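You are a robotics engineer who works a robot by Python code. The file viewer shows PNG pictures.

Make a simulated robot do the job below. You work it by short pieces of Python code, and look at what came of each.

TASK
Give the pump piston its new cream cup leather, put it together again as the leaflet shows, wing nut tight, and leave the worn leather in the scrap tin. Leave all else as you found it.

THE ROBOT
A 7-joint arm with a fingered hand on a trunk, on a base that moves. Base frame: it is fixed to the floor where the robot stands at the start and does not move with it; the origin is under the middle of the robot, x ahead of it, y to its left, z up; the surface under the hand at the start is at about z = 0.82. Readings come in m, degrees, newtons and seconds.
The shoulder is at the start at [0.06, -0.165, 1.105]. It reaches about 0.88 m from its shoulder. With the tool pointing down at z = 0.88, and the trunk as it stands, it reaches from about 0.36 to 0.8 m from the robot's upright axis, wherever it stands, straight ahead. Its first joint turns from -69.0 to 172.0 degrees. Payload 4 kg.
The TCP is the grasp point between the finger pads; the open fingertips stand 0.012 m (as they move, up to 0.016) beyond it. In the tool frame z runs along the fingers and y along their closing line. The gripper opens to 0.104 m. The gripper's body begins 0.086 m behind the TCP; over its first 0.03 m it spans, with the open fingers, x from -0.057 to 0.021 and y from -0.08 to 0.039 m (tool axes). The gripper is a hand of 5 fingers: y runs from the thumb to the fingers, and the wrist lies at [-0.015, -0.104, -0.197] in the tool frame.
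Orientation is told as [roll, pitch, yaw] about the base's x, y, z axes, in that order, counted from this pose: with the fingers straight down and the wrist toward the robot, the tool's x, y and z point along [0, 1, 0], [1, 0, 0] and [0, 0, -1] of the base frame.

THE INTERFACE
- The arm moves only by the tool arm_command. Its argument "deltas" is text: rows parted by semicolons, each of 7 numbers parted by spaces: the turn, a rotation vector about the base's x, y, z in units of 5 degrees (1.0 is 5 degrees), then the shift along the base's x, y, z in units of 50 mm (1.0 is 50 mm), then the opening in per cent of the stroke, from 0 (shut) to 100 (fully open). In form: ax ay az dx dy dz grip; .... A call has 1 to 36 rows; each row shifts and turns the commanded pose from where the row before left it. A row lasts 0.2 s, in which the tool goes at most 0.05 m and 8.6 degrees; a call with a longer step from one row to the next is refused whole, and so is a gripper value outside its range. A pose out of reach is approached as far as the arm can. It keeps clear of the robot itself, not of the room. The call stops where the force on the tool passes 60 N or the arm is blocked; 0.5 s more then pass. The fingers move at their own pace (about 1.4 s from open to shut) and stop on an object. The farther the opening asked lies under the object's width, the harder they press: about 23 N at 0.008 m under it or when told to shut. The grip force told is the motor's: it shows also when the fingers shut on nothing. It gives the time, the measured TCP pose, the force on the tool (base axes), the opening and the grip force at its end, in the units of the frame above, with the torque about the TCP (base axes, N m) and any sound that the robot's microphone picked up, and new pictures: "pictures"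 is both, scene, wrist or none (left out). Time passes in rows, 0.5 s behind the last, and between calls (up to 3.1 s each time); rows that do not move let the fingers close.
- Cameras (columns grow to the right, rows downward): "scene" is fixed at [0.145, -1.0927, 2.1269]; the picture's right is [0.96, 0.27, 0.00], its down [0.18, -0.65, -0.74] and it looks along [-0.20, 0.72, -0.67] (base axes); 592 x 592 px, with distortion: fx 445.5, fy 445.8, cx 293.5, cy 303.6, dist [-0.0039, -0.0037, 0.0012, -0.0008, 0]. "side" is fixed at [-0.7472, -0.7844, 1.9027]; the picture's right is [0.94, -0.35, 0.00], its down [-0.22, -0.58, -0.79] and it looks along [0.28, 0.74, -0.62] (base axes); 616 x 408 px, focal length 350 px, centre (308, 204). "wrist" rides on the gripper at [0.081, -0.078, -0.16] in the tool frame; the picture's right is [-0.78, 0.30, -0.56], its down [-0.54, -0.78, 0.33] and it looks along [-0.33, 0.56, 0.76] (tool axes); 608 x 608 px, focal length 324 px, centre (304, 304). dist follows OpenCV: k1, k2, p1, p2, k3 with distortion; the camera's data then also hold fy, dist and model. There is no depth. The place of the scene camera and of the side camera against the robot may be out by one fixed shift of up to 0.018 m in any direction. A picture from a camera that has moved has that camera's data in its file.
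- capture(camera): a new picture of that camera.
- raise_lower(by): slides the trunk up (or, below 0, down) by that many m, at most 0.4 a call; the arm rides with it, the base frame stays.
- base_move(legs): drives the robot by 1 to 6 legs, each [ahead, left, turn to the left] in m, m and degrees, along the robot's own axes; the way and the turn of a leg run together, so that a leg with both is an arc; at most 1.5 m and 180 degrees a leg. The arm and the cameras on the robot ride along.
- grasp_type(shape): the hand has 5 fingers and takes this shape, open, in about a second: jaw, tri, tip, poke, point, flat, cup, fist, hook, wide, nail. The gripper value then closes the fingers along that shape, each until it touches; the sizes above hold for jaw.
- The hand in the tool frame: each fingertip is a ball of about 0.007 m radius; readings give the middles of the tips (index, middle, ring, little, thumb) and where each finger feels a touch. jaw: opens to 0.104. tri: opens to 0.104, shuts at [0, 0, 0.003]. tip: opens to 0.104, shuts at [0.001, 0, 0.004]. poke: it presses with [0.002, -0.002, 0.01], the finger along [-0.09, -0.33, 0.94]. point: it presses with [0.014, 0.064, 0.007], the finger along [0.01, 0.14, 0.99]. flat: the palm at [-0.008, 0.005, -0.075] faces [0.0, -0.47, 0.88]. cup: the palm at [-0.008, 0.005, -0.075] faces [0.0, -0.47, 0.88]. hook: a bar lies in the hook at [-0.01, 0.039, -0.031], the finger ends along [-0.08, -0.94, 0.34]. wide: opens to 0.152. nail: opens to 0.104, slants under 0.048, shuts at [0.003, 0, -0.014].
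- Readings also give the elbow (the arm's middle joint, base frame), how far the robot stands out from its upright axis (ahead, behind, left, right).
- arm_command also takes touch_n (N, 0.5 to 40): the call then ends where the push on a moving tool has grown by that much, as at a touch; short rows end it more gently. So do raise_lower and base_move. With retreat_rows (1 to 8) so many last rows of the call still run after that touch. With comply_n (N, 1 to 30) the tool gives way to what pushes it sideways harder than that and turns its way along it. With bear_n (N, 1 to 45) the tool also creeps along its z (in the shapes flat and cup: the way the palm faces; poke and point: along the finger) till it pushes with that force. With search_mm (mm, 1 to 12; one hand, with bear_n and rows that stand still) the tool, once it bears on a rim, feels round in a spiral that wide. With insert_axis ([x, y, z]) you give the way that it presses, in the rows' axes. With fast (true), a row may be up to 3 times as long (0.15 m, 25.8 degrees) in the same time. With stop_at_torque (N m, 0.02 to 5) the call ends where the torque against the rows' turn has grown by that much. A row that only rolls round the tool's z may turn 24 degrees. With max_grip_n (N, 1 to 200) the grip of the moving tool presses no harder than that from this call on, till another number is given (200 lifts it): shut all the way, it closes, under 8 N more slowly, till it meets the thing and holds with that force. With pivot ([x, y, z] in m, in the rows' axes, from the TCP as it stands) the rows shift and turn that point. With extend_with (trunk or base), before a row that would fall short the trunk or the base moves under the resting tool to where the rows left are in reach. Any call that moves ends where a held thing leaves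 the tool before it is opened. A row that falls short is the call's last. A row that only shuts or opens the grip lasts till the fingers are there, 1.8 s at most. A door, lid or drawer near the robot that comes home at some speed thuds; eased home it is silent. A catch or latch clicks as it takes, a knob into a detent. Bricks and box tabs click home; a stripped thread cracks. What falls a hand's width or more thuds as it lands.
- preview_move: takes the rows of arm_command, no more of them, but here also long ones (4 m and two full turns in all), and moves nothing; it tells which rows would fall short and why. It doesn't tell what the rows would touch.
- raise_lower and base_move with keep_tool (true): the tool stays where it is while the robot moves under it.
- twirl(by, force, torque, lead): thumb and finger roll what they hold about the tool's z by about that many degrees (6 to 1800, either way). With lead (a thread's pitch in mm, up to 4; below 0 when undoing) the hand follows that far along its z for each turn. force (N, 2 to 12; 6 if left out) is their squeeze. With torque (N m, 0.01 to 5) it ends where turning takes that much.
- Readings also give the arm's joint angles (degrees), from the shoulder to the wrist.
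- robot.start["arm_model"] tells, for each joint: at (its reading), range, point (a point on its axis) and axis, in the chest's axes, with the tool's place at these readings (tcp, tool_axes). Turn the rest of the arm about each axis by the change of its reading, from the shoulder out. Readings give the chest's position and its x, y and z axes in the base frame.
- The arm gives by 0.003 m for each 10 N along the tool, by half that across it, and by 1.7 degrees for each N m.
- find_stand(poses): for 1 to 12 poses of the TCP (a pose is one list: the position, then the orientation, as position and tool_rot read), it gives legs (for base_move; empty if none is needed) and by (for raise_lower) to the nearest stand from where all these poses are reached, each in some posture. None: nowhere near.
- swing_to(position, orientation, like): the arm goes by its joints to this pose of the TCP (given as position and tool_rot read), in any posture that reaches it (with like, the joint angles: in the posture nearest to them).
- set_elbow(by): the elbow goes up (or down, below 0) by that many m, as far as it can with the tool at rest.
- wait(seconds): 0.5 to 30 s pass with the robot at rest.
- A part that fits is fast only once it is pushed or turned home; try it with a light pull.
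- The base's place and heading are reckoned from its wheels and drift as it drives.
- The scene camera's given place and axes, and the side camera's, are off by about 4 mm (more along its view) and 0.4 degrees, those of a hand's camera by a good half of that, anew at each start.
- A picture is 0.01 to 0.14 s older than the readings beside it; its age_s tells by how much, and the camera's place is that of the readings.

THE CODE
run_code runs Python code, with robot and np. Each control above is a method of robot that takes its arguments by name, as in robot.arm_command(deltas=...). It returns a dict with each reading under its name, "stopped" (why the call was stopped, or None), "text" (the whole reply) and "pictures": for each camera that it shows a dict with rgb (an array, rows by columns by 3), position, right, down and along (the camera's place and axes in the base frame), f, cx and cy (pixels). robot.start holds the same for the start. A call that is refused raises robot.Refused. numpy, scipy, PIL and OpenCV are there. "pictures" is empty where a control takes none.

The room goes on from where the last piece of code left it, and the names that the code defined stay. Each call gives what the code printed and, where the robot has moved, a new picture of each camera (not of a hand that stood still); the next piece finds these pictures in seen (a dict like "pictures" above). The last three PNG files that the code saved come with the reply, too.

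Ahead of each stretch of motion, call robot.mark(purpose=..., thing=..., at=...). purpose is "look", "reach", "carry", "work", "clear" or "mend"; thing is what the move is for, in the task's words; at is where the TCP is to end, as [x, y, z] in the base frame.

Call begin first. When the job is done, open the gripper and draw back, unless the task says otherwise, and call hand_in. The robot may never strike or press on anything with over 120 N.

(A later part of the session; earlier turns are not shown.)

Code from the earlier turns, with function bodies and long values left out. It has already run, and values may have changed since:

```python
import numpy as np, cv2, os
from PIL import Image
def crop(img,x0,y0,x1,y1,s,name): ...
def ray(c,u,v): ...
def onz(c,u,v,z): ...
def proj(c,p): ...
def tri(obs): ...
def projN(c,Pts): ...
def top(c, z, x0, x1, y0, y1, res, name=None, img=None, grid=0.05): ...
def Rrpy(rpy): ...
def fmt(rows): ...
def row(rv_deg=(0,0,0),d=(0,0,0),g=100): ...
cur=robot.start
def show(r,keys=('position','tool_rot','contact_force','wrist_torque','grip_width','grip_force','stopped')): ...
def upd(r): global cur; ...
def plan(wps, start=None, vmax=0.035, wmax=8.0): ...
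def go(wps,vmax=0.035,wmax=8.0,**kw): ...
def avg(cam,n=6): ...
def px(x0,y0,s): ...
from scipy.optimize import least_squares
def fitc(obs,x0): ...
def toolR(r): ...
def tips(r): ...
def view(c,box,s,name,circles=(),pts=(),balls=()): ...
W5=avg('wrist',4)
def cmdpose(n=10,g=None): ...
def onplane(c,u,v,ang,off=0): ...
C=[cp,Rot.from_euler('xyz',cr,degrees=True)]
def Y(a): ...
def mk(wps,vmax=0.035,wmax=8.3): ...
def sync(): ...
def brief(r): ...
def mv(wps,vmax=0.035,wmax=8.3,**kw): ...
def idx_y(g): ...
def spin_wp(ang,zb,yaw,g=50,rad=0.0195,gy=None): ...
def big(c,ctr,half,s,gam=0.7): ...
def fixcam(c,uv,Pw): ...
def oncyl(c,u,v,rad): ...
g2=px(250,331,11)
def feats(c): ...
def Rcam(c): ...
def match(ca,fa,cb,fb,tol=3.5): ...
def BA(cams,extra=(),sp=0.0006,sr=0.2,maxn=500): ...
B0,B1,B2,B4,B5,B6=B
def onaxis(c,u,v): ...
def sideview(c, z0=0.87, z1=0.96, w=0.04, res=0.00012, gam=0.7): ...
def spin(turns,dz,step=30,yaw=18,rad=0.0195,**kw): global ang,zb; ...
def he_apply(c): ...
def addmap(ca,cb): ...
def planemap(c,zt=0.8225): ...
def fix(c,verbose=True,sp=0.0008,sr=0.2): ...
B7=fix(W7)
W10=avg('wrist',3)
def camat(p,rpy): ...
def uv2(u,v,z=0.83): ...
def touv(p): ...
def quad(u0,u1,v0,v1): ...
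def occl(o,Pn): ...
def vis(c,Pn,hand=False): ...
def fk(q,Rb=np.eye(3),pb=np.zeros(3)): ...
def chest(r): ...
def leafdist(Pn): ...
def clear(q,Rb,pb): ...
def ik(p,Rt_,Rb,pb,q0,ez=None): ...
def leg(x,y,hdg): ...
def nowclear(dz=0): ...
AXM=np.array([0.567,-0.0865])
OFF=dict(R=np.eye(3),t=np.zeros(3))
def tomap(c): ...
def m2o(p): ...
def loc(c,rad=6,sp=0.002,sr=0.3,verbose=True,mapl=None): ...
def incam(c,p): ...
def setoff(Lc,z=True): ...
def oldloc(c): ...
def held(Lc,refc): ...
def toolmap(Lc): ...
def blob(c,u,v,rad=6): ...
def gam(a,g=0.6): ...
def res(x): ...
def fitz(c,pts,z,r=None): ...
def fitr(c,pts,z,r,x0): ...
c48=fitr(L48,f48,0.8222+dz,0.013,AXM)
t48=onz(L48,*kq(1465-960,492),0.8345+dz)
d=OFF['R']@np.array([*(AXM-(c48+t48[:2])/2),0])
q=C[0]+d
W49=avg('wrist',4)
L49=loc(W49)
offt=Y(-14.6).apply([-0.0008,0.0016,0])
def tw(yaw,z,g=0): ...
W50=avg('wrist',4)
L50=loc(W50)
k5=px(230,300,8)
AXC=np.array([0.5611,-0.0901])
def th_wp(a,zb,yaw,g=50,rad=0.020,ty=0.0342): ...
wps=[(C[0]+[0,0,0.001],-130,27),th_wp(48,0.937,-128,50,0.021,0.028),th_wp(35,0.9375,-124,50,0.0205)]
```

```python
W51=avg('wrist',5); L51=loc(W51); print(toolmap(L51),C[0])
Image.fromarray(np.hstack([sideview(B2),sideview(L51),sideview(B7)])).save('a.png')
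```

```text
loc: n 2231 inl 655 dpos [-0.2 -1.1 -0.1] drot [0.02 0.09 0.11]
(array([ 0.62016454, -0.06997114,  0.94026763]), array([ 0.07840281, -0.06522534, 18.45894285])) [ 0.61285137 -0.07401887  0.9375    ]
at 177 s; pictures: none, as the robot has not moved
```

View /workdir/runs/start0/a.png

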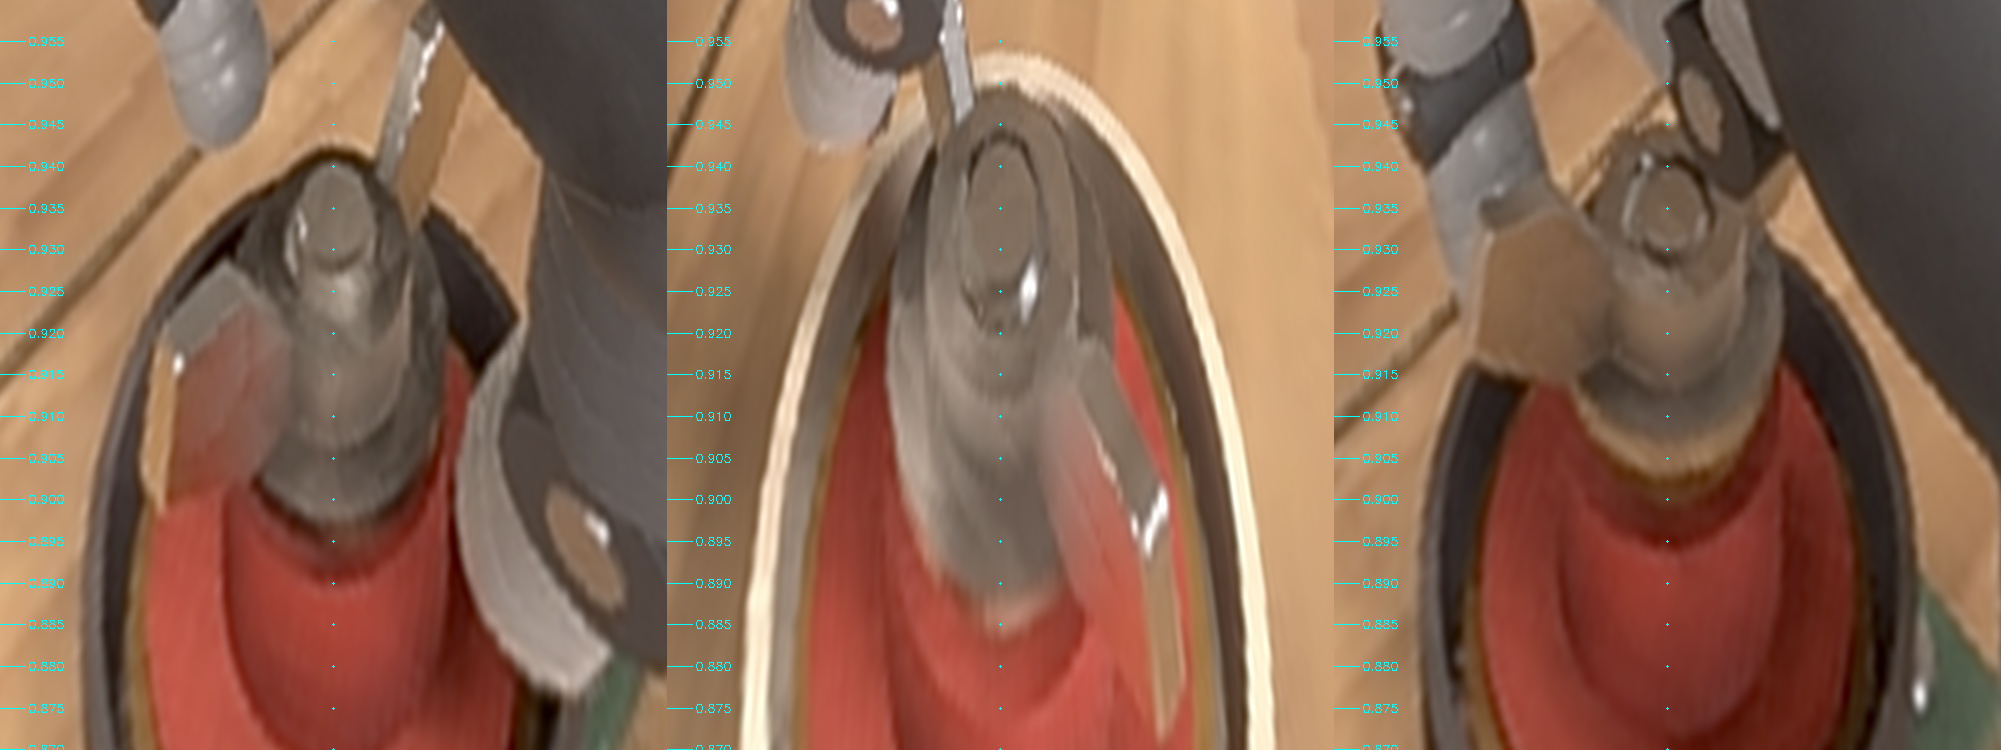

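```python
view(L51,(190,410,300,525),10,'n51.png',circles=[(*AXM,0.9347,0.004),(*AXM,0.9235,0.013)])
```

```text
at 177 s; pictures: n51.png
```

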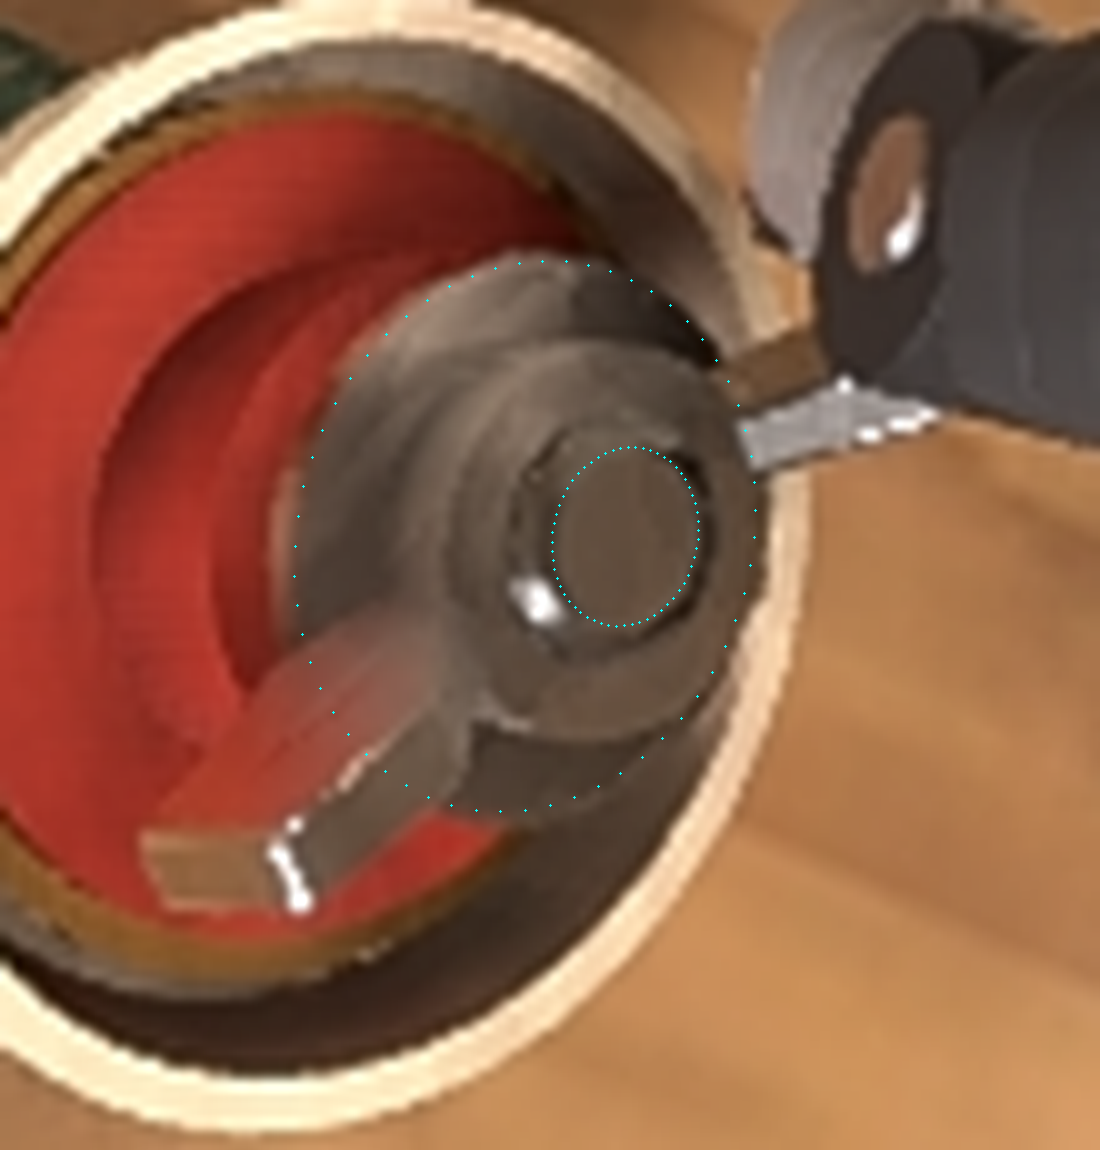

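```python
wps=[th_wp(16-210*k/7,0.9340-0.001*k/7,18+56*k/7) for k in range(1,8)]
robot.mark(purpose='work',thing='wing nut',at=[float(x) for x in wps[-1][0]])
r=mv(wps,wmax=8.5)
wps=[th_wp(-194-150*k/10,0.933-0.0005*k/10,74+20*k/10) for k in range(1,11)]
r=mv(wps,wmax=8.5,touch_n=6)
W52=avg('wrist',4); L52=loc(W52); print(toolmap(L52))
u,v=proj(L52,[*AXM,0.925]); u=int(u); v=int(v)
view(L52,(u-60,v-60,u+60,v+60),9,'n52.png',circles=[(*AXM,0.9347,0.004)]); print(u-60,v-60)
```

```text
time: 178.4 | position: [0.5527, -0.0512, 0.9376] | tool_rot: [-0.2, -0.1, 74.2] | contact_force: [0.1, -2.8, 0.0] | wrist_torque: [-0.01, 0.01, 0.01] | grip_width: 0.057 | grip_force: 0.1 | fingertips: [[0.0077, 0.0321, 0.0039], [-0.0088, 0.0334, 0.0037], [-0.0241, -0.0071, -0.0556], [-0.0365, -0.0081, -0.062], [0.0017, -0.0389, 0.0031]] | touch: [-, -, -, -, [0.0011, -0.0321, 0.0036]]
time: 181.2 | position: [0.5794, -0.049, 0.9365] | tool_rot: [0.1, -0.2, 94.1] | contact_force: [-1.1, 1.0, 0.5] | wrist_torque: [-0.05, -0.01, -0.01] | grip_width: 0.0512 | grip_force: 0.0 | fingertips: [[0.0077, 0.0321, 0.0039], [-0.0088, 0.0334, 0.0037], [-0.0241, -0.0071, -0.0556], [-0.0365, -0.0081, -0.062], [-0.0019, -0.0328, 0.0025]] | touch: [-, -, -, -, [0.0005, -0.044, -0.008]]
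loc: n 1153 inl 350 dpos [-1.5 -0.9  1. ] drot [0.07 0.18 0.04]
(array([ 0.58323346, -0.04733748,  0.93722601]), array([ 0.3442508 , -0.22842698, 94.87827192]))
171 353
at 182 s; pictures: scene, wrist, side, n52.png
```

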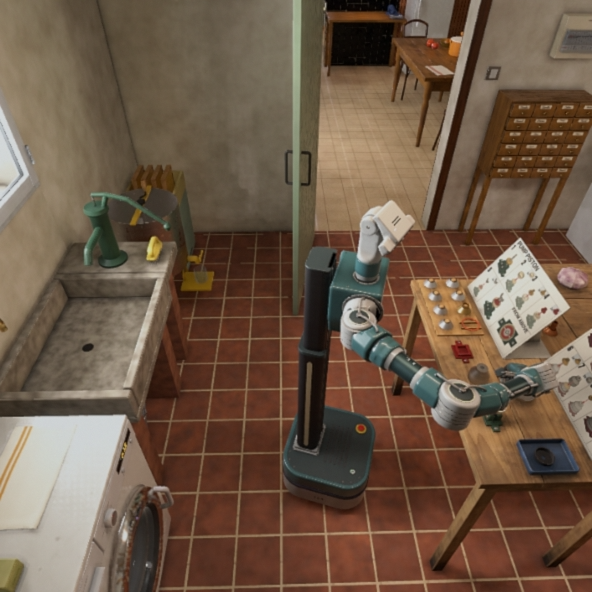

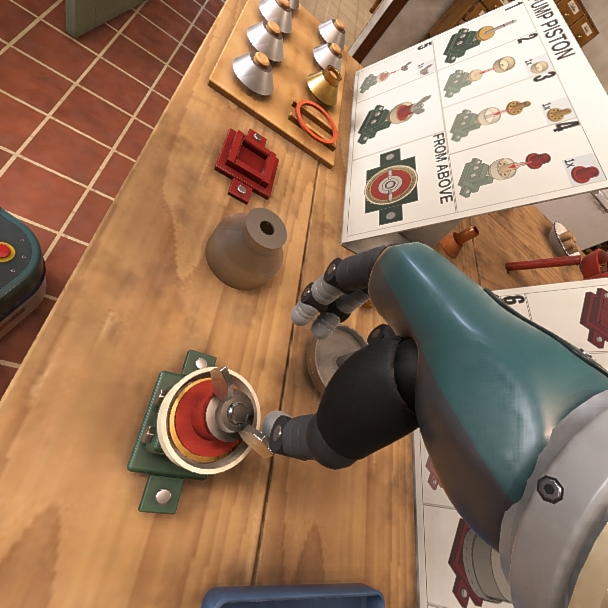

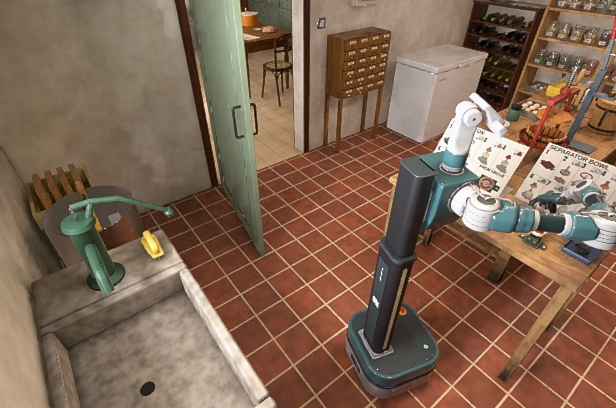

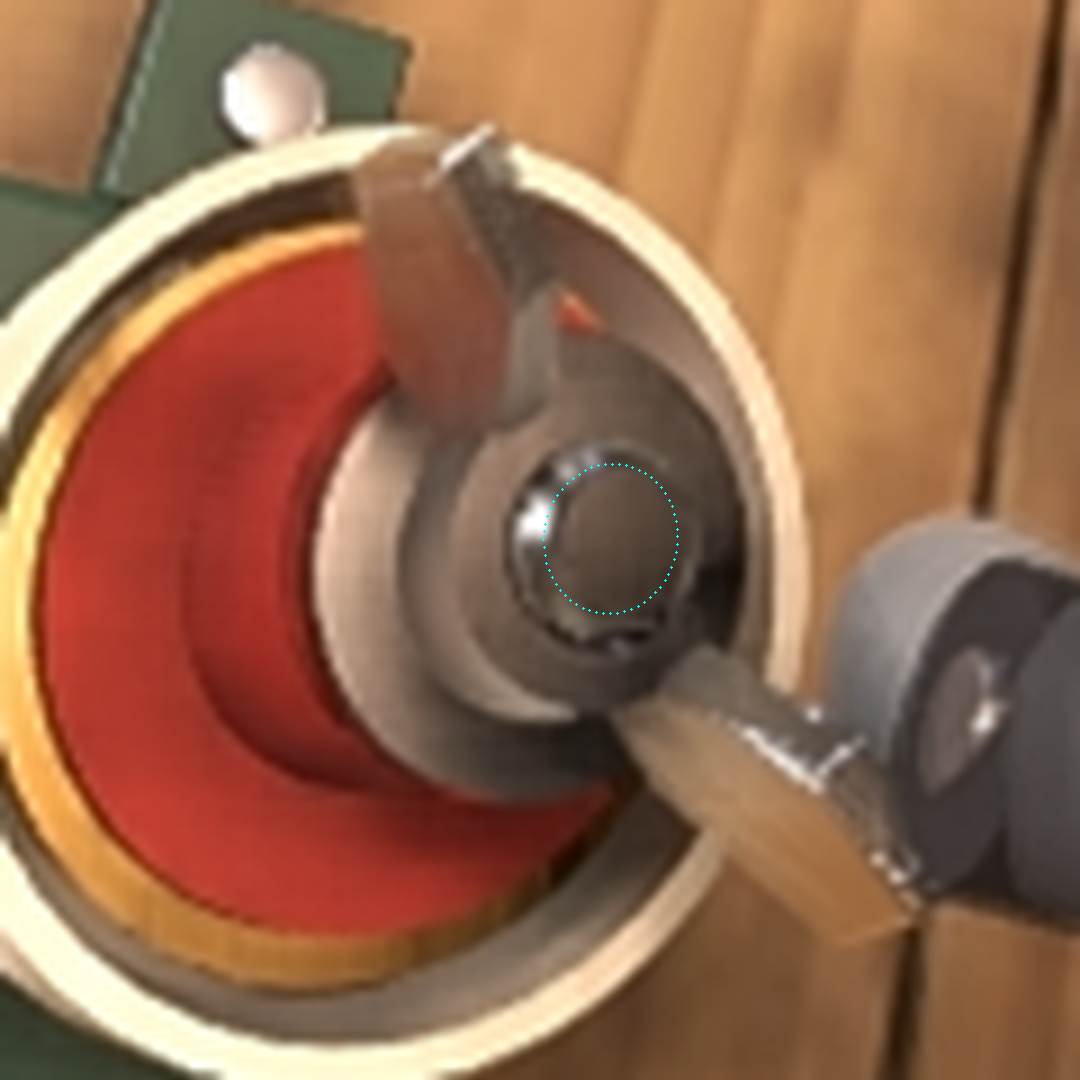

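```python
def zfit(c,pts,r):
    def res(x): 
        Pn=np.array([onz(c,u,v,x[0])[:2] for u,v in pts]); return (np.linalg.norm(Pn-AXM,axis=1)-r)*1000
    s_=least_squares(res,[0.922],x_scale=0.001); return round(s_.x[0],4),s_.fun.round(1)
k2=px(171,353,9); k1=px(190,410,10)
f52=[k2(*p) for p in [(312,580),(330,680),(400,765),(520,803),(335,465),(385,400)]]
f51=[k1(*p) for p in [(272,560),(290,460),(350,350),(430,280),(530,250)]]
fB2=[g2(*p) for p in [(195,400),(225,515),(290,595),(380,640)]]
print('flange 52',zfit(L52,f52,0.013),'51',zfit(L51,f51,0.013),'start',zfit(B2,fB2,0.013))
print('rod',onaxis(L52,*k2(620,540)),onaxis(L51,*k1(627,537)),'bore',onaxis(L52,*k2(600,548)),onaxis(L51,*k1(612,545)))
for z in (0.942,0.944,0.946,0.948):
    a=onz(L52,*k2(468,152),z); b=onz(L52,*k2(900,870),z); print(z,((a+b)/2).round(4),round(np.linalg.norm(a-b),4),round(np.degrees(np.arctan2(*(a-b)[[1,0]])),1))
print(oncyl(L52,*k2(468,152),0.0238),oncyl(L51,*k1(288,878),0.0238))
Image.fromarray(np.hstack([sideview(B5),sideview(L52),sideview(L51)])).save('s52.png')
```

```text
flange 52 (np.float64(0.9222), array([-0.1,  0.2,  0.3,  0.5, -0.1, -0.3])) 51 (np.float64(0.9204), array([ 0. , -0.1, -0. ,  0.3,  0.6])) start (np.float64(0.92), array([-0.3, -0. ,  0.2,  0.5]))
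rod (np.float64(0.9359), np.float64(0.0002)) (np.float64(0.9349), np.float64(0.0001)) bore (np.float64(0.933), np.float64(0.0004)) (np.float64(0.9333), np.float64(0.0005))
0.942 [ 0.5676 -0.0852  0.942 ] 0.0456 154.1
0.944 [ 0.5669 -0.0858  0.944 ] 0.045 154.1
0.946 [ 0.5662 -0.0864  0.946 ] 0.0444 154.1
0.948 [ 0.5655 -0.087   0.948 ] 0.0438 154.1
[(165.0, 0.9561), (133.0, 0.9247)] [(160.3, 0.9466), (-119.2, 0.8696)]
at 182 s; pictures: none, as the robot has not moved
```

```python
def cage(yaw,z=0.9335,g=20):
    return ([*(AXC+Y(yaw).apply([0.0005,0.0046,0])[:2]),z],yaw,g)
robot.mark(purpose='reach',thing='wing nut',at=[*AXC,0.9335])
p=C[0]
wps=[([p[0]+0.001,p[1]+0.004,0.945],92,50),([p[0]-0.003,p[1]-0.004,0.963],84,40),cage(60,0.964,26)+(3,),cage(48,0.95,24)+(2,),cage(42,0.9335,22)+(3,)]
r=mv(wps,wmax=8.5)
W53=avg('wrist',3); L53=loc(W53); print(toolmap(L53),C[0])
t=tips(cur); crop(gam(W53['rgb'],0.75),235,300,365,430,8,'n53.png')
```

```text
time: 184.4 | position: [0.5598, -0.0842, 0.9344] | tool_rot: [0.2, 0.2, 42.2] | contact_force: [0.0, -0.3, -0.9] | wrist_torque: [-0.01, 0.02, -0.01] | grip_width: 0.0233 | grip_force: 0.0 | fingertips: [[0.0088, 0.019, 0.0036], [-0.0086, 0.0196, 0.0036], [-0.0241, -0.0071, -0.0556], [-0.0365, -0.0081, -0.062], [0.0002, -0.0185, 0.0031]]
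loc: n 1655 inl 545 dpos [-1.  -2.6 -1.2] drot [ 0.11 -0.   -0.02]
(array([ 0.56385407, -0.08125437,  0.93494115]), array([ 4.09263619e-01, -3.10893993e-02,  4.28801598e+01])) [ 0.55839357 -0.08634697  0.9335    ]
at 184 s; pictures: scene, wrist, side, n53.png
```

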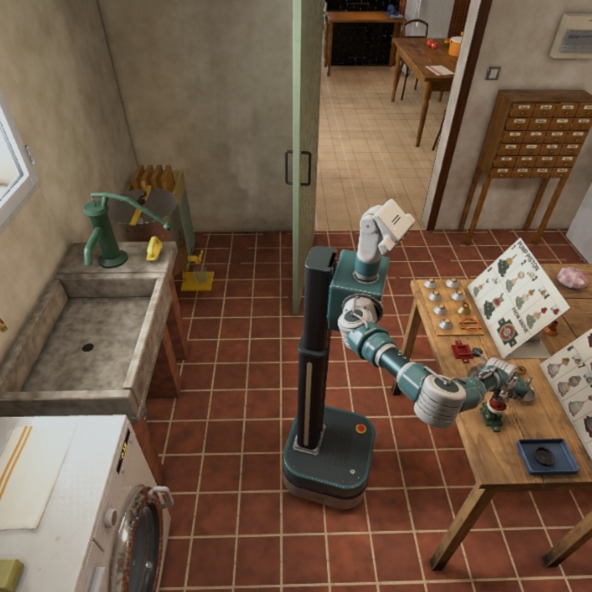

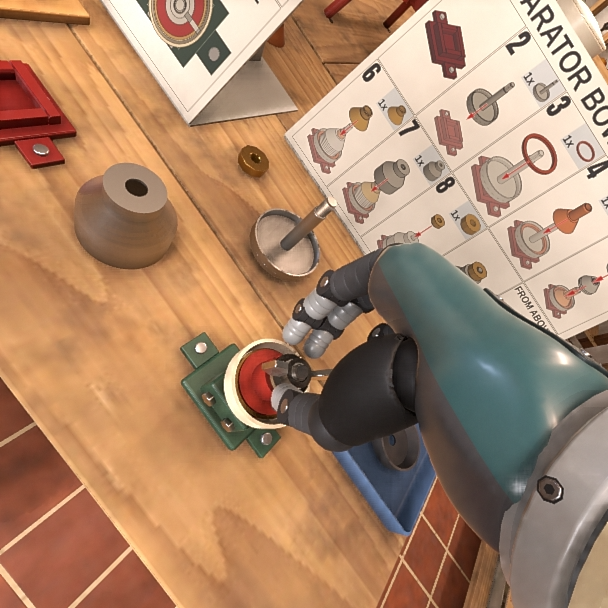

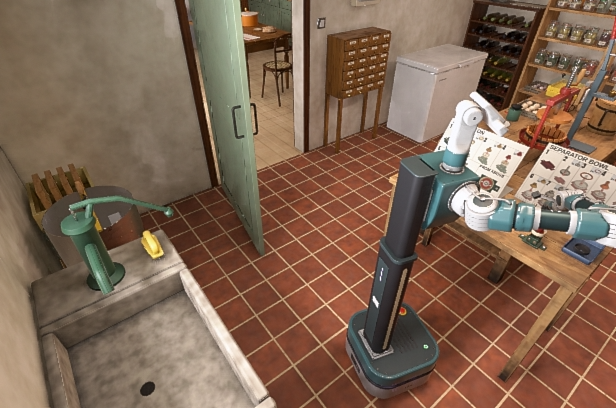

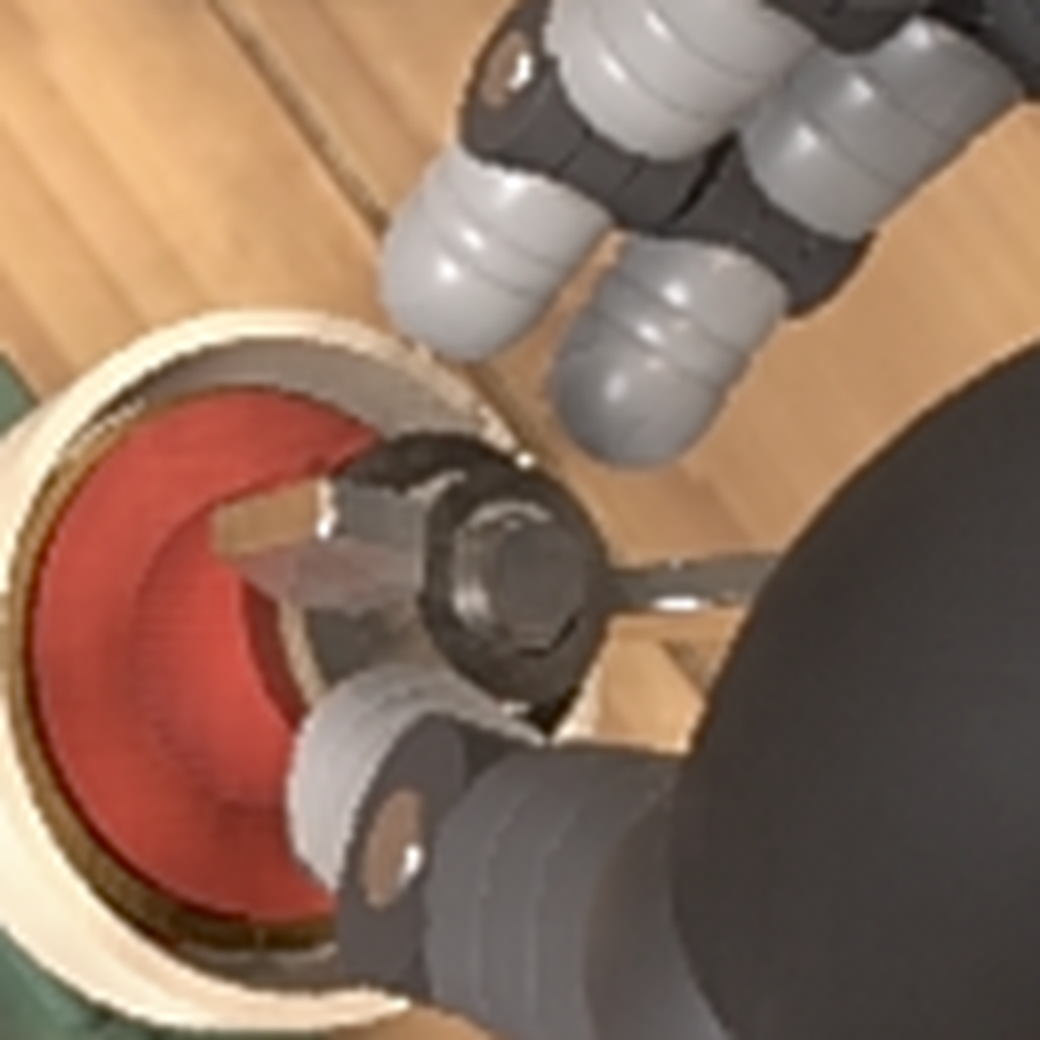

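```python
AXC=np.array([0.5614,-0.0912])
robot.mark(purpose='work',thing='wing nut',at=[*AXC,0.9335])
wps=[cage(42-8*k,0.933,20) for k in range(1,20)]
r=mv(wps,wmax=8.5,stop_at_torque=0.3)
W54=avg('wrist',3); L54=loc(W54); print(toolmap(L54),C[0])
crop(gam(W54['rgb'],0.75),235,300,365,430,8,'n54.png')
```

```text
time: 188.8 | position: [0.5655, -0.0915, 0.9325] | tool_rot: [-0.1, 0.1, -110.1] | contact_force: [-1.4, 0.9, 0.4] | wrist_torque: [0.03, -0.04, 0.04] | grip_width: 0.0216 | grip_force: 0.1 | fingertips: [[0.0091, 0.0179, 0.004], [-0.0087, 0.017, 0.0043], [-0.0244, -0.0071, -0.0562], [-0.0365, -0.0081, -0.062], [0.0006, -0.0179, 0.0036]] | touch: [-, -, -, -, [0.005, -0.0135, 0.0033]]
loc: n 329 inl 56 dpos [ 0.5 -2.6 -1.5] drot [ 0.12  0.41 -0.05]
(array([ 0.57177066, -0.08979411,  0.93337048]), array([  -0.53176142,    0.11929835, -109.50739821])) [ 0.56555158 -0.09324314  0.933     ]
at 189 s; pictures: scene, wrist, side, n54.png
```

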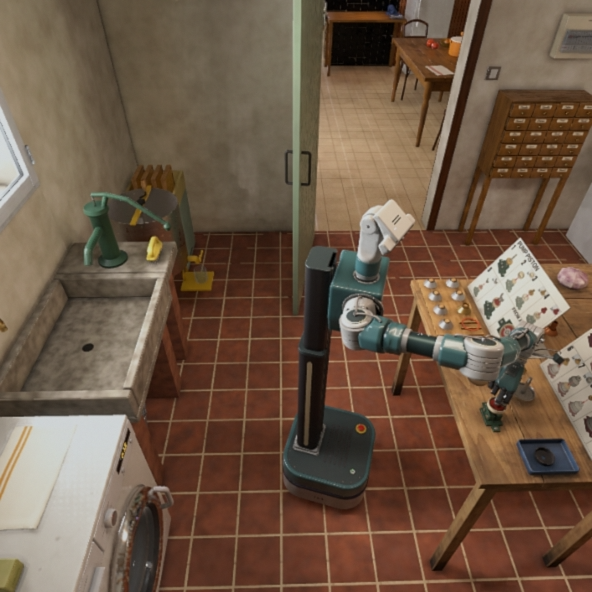

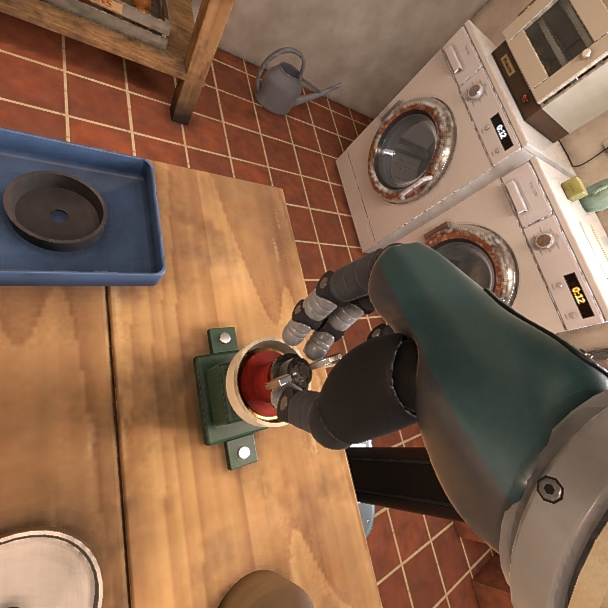

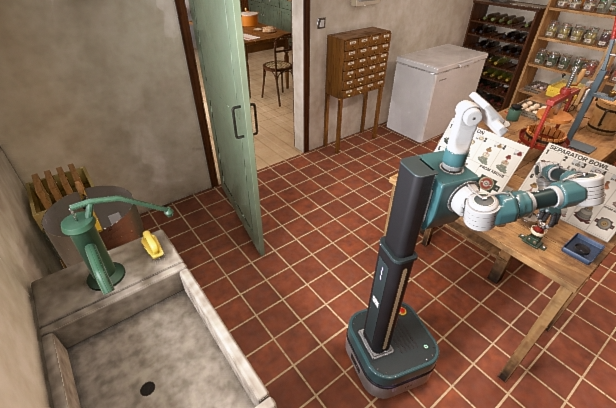

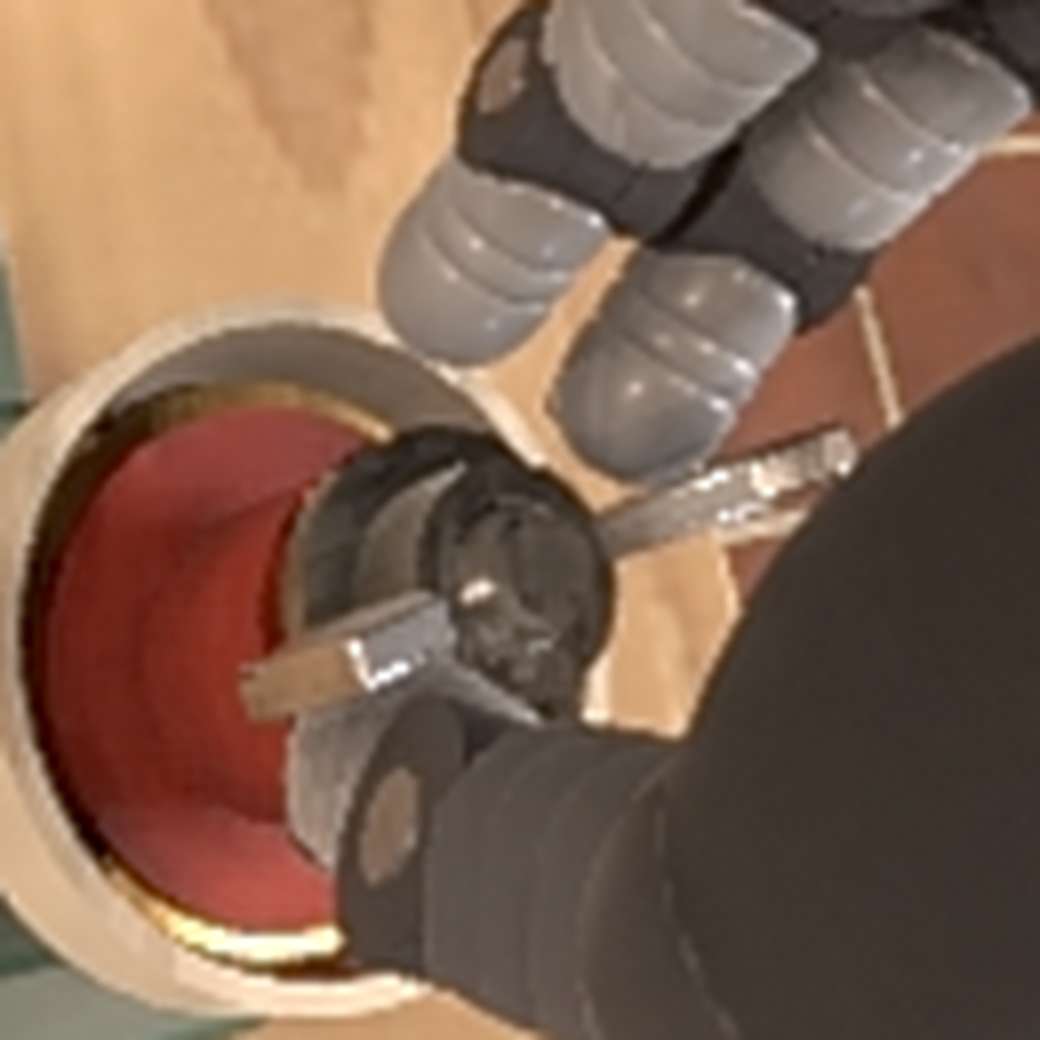

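```python
print(oncyl(L54,*px(235,300,8)(362,665),0.0238))
robot.mark(purpose='reach',thing='wing nut',at=[*AXC,0.933])
wps=[cage(-104,0.945,26),cage(-96,0.964,28)]+[cage(-96+186*k/11,0.966,28) for k in range(1,12)]+[cage(96,0.95,25)+(2,),cage(96,0.933,21)+(3,)]
r=mv(wps,wmax=18)
W55=avg('wrist',5); L55=loc(W55); print(toolmap(L55),C[0])
Image.fromarray(np.hstack([sideview(B5),sideview(L55),sideview(L53)])).save('s55.png')
crop(gam(W55['rgb'],0.75),235,300,365,430,8,'n55.png')
```

```text
[(27.8, 0.9454), (-166.9, 0.8677)]
Traceback (most recent call last):
  File "code87", line 5, in <module>
    r=mv(wps,wmax=18)
  File "code19", line 20, in mv
    r=upd(robot.arm_command(deltas=fmt(rows),**kw)); C[0]=p; C[1]=R
          ~~~~~~~~~~~~~~~~~^^^^^^^^^^^^^^^^^^^^^^^
Refused: row 3 steps farther than a row can; nothing moved
at 189 s; pictures: scene, wrist, side
```

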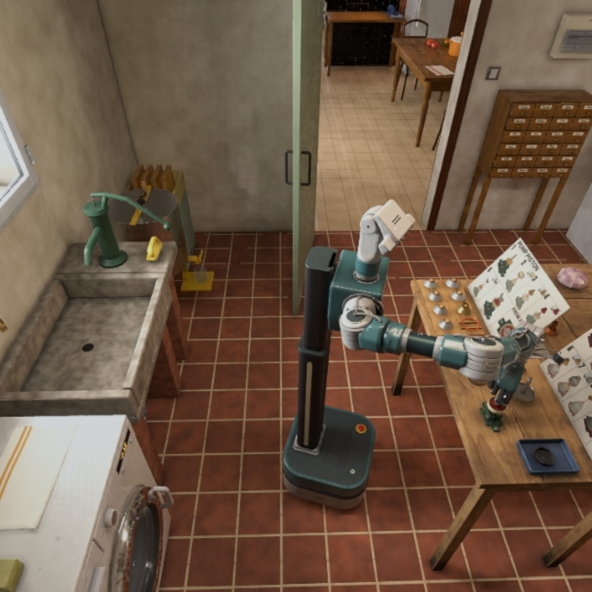

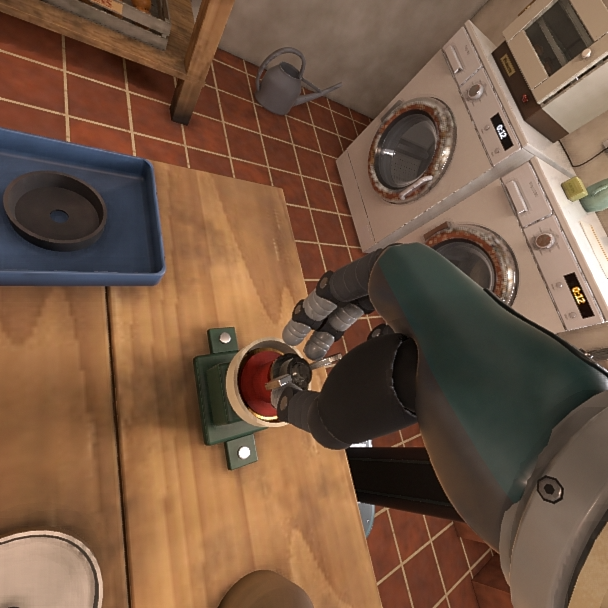

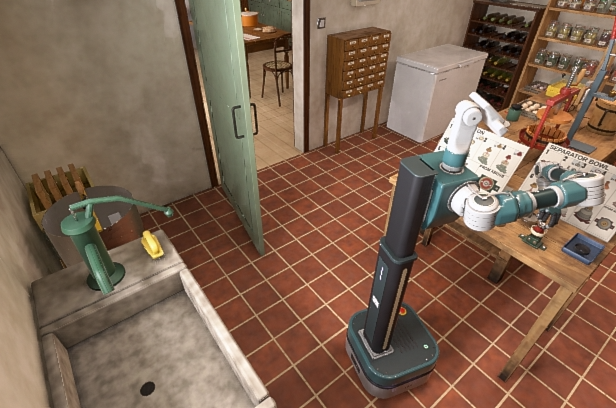

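```python
ph=np.array(cage(96,0.965)[0])
wps=[cage(-104,0.945,26),(ph,-96,28)]+[(ph,-96+184*k/9,28) for k in range(1,10)]+[cage(96,0.95,25)+(2,),cage(96,0.933,21)+(3,)]
r=mv(wps,wmax=22)
W55=avg('wrist',5); L55=loc(W55); print(toolmap(L55),C[0])
Image.fromarray(np.hstack([sideview(B5),sideview(L55)])).save('s55.png')
Image.fromarray(np.hstack([gam(w['rgb'][305:415,240:350],0.7) for w in (W5,W55)])).resize((1760,880),Image.LANCZOS).save('n55.png')
```

```text
time: 192.5 | position: [0.5585, -0.0901, 0.9345] | tool_rot: [0.0, 0.1, 95.9] | contact_force: [0.2, 0.0, -0.4] | wrist_torque: [0.0, 0.0, -0.02] | grip_width: 0.0236 | grip_force: 0.1 | fingertips: [[0.0074, 0.0177, 0.0041], [-0.0092, 0.018, 0.0038], [-0.0247, -0.0067, -0.0561], [-0.0348, -0.0081, -0.0618], [-0.0005, -0.0188, 0.0032]]
loc: n 1472 inl 457 dpos [-0.2 -2.   0.9] drot [-0.01  0.06 -0.  ]
(array([ 0.56206817, -0.08823011,  0.93622173]), array([1.04972029e-01, 6.44058424e-02, 9.65927374e+01])) [ 0.55677294 -0.09118357  0.933     ]
at 193 s; pictures: scene, wrist, side, s55.png, n55.png
```

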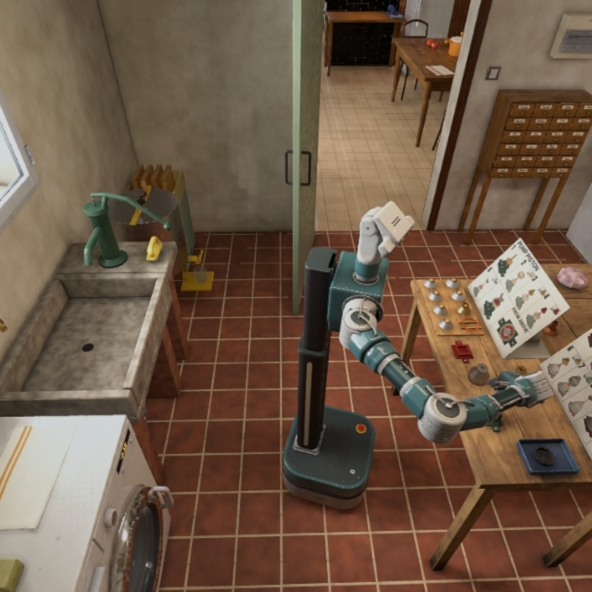

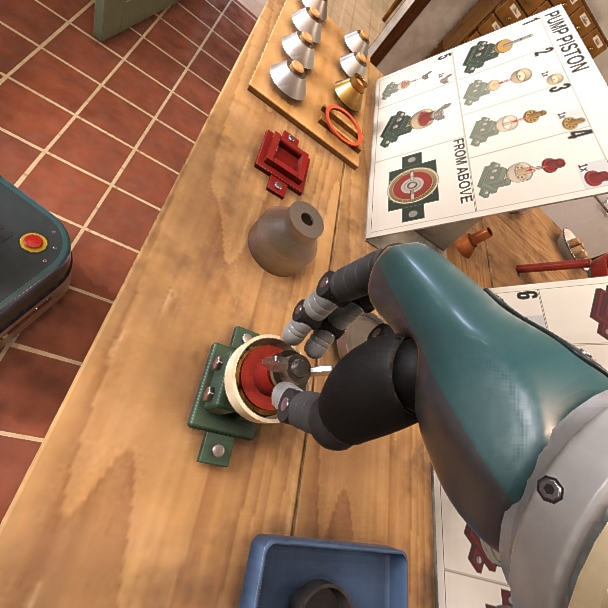

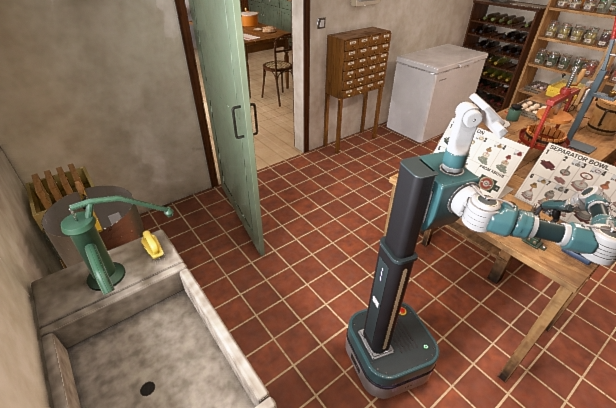

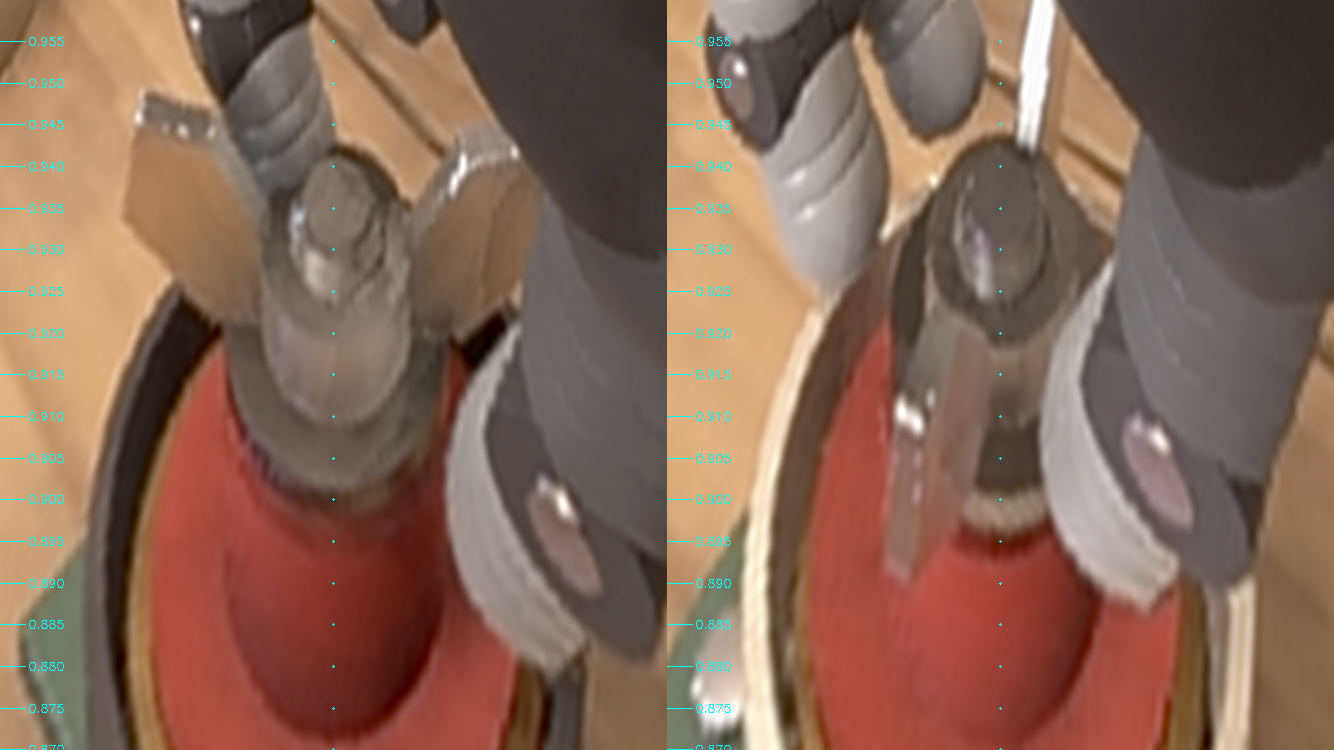

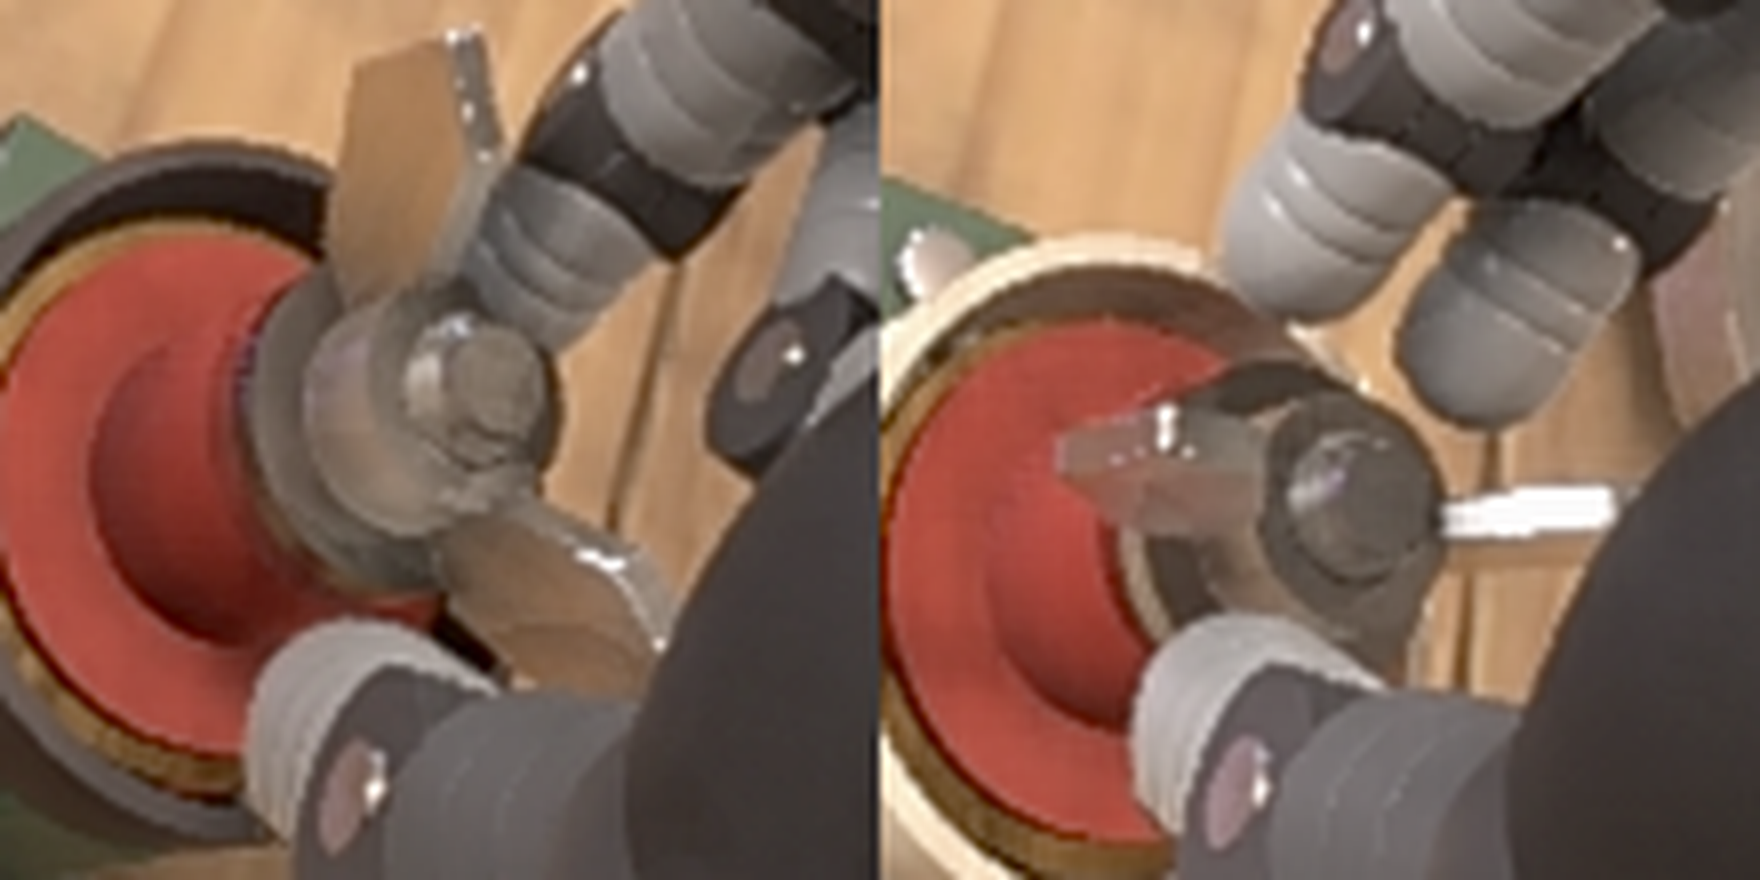

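```python
AXC=np.array([0.5614,-0.0905])
robot.mark(purpose='work',thing='wing nut',at=[*AXC,0.932])
wps=[cage(96-8*k,0.932,20) for k in range(1,25)]
r=mv(wps,wmax=8.5,stop_at_torque=0.3)
W56=avg('wrist',3); L56=loc(W56); print(toolmap(L56),C[0])
crop(gam(W56['rgb'],0.75),235,300,365,430,8,'n56.png')
```

```text
time: 197.8 | position: [0.5665, -0.0896, 0.9326] | tool_rot: [-0.1, 0.1, -96.0] | contact_force: [0.3, 0.3, -0.1] | wrist_torque: [-0.05, 0.01, 0.21] | grip_width: 0.0217 | grip_force: 3.9 | fingertips: [[0.0085, 0.0138, 0.003], [-0.0083, 0.0198, 0.0038], [-0.0249, -0.0064, -0.0578], [-0.036, -0.0076, -0.0644], [-0.0054, -0.017, 0.0017]] | touch: [-, [-0.0121, 0.0171, 0.0038], -, -, [0.0006, -0.0161, 0.0019]]
loc: n 191 inl 32 dpos [ 0.7 -1.8 -0. ] drot [-0.08  0.25  0.06]
(array([ 0.57399349, -0.08709441,  0.93326241]), array([ -0.26828069,   0.11763199, -95.38191684])) [ 0.56592254 -0.09147809  0.932     ]
at 198 s; pictures: scene, wrist, side, n56.png
```

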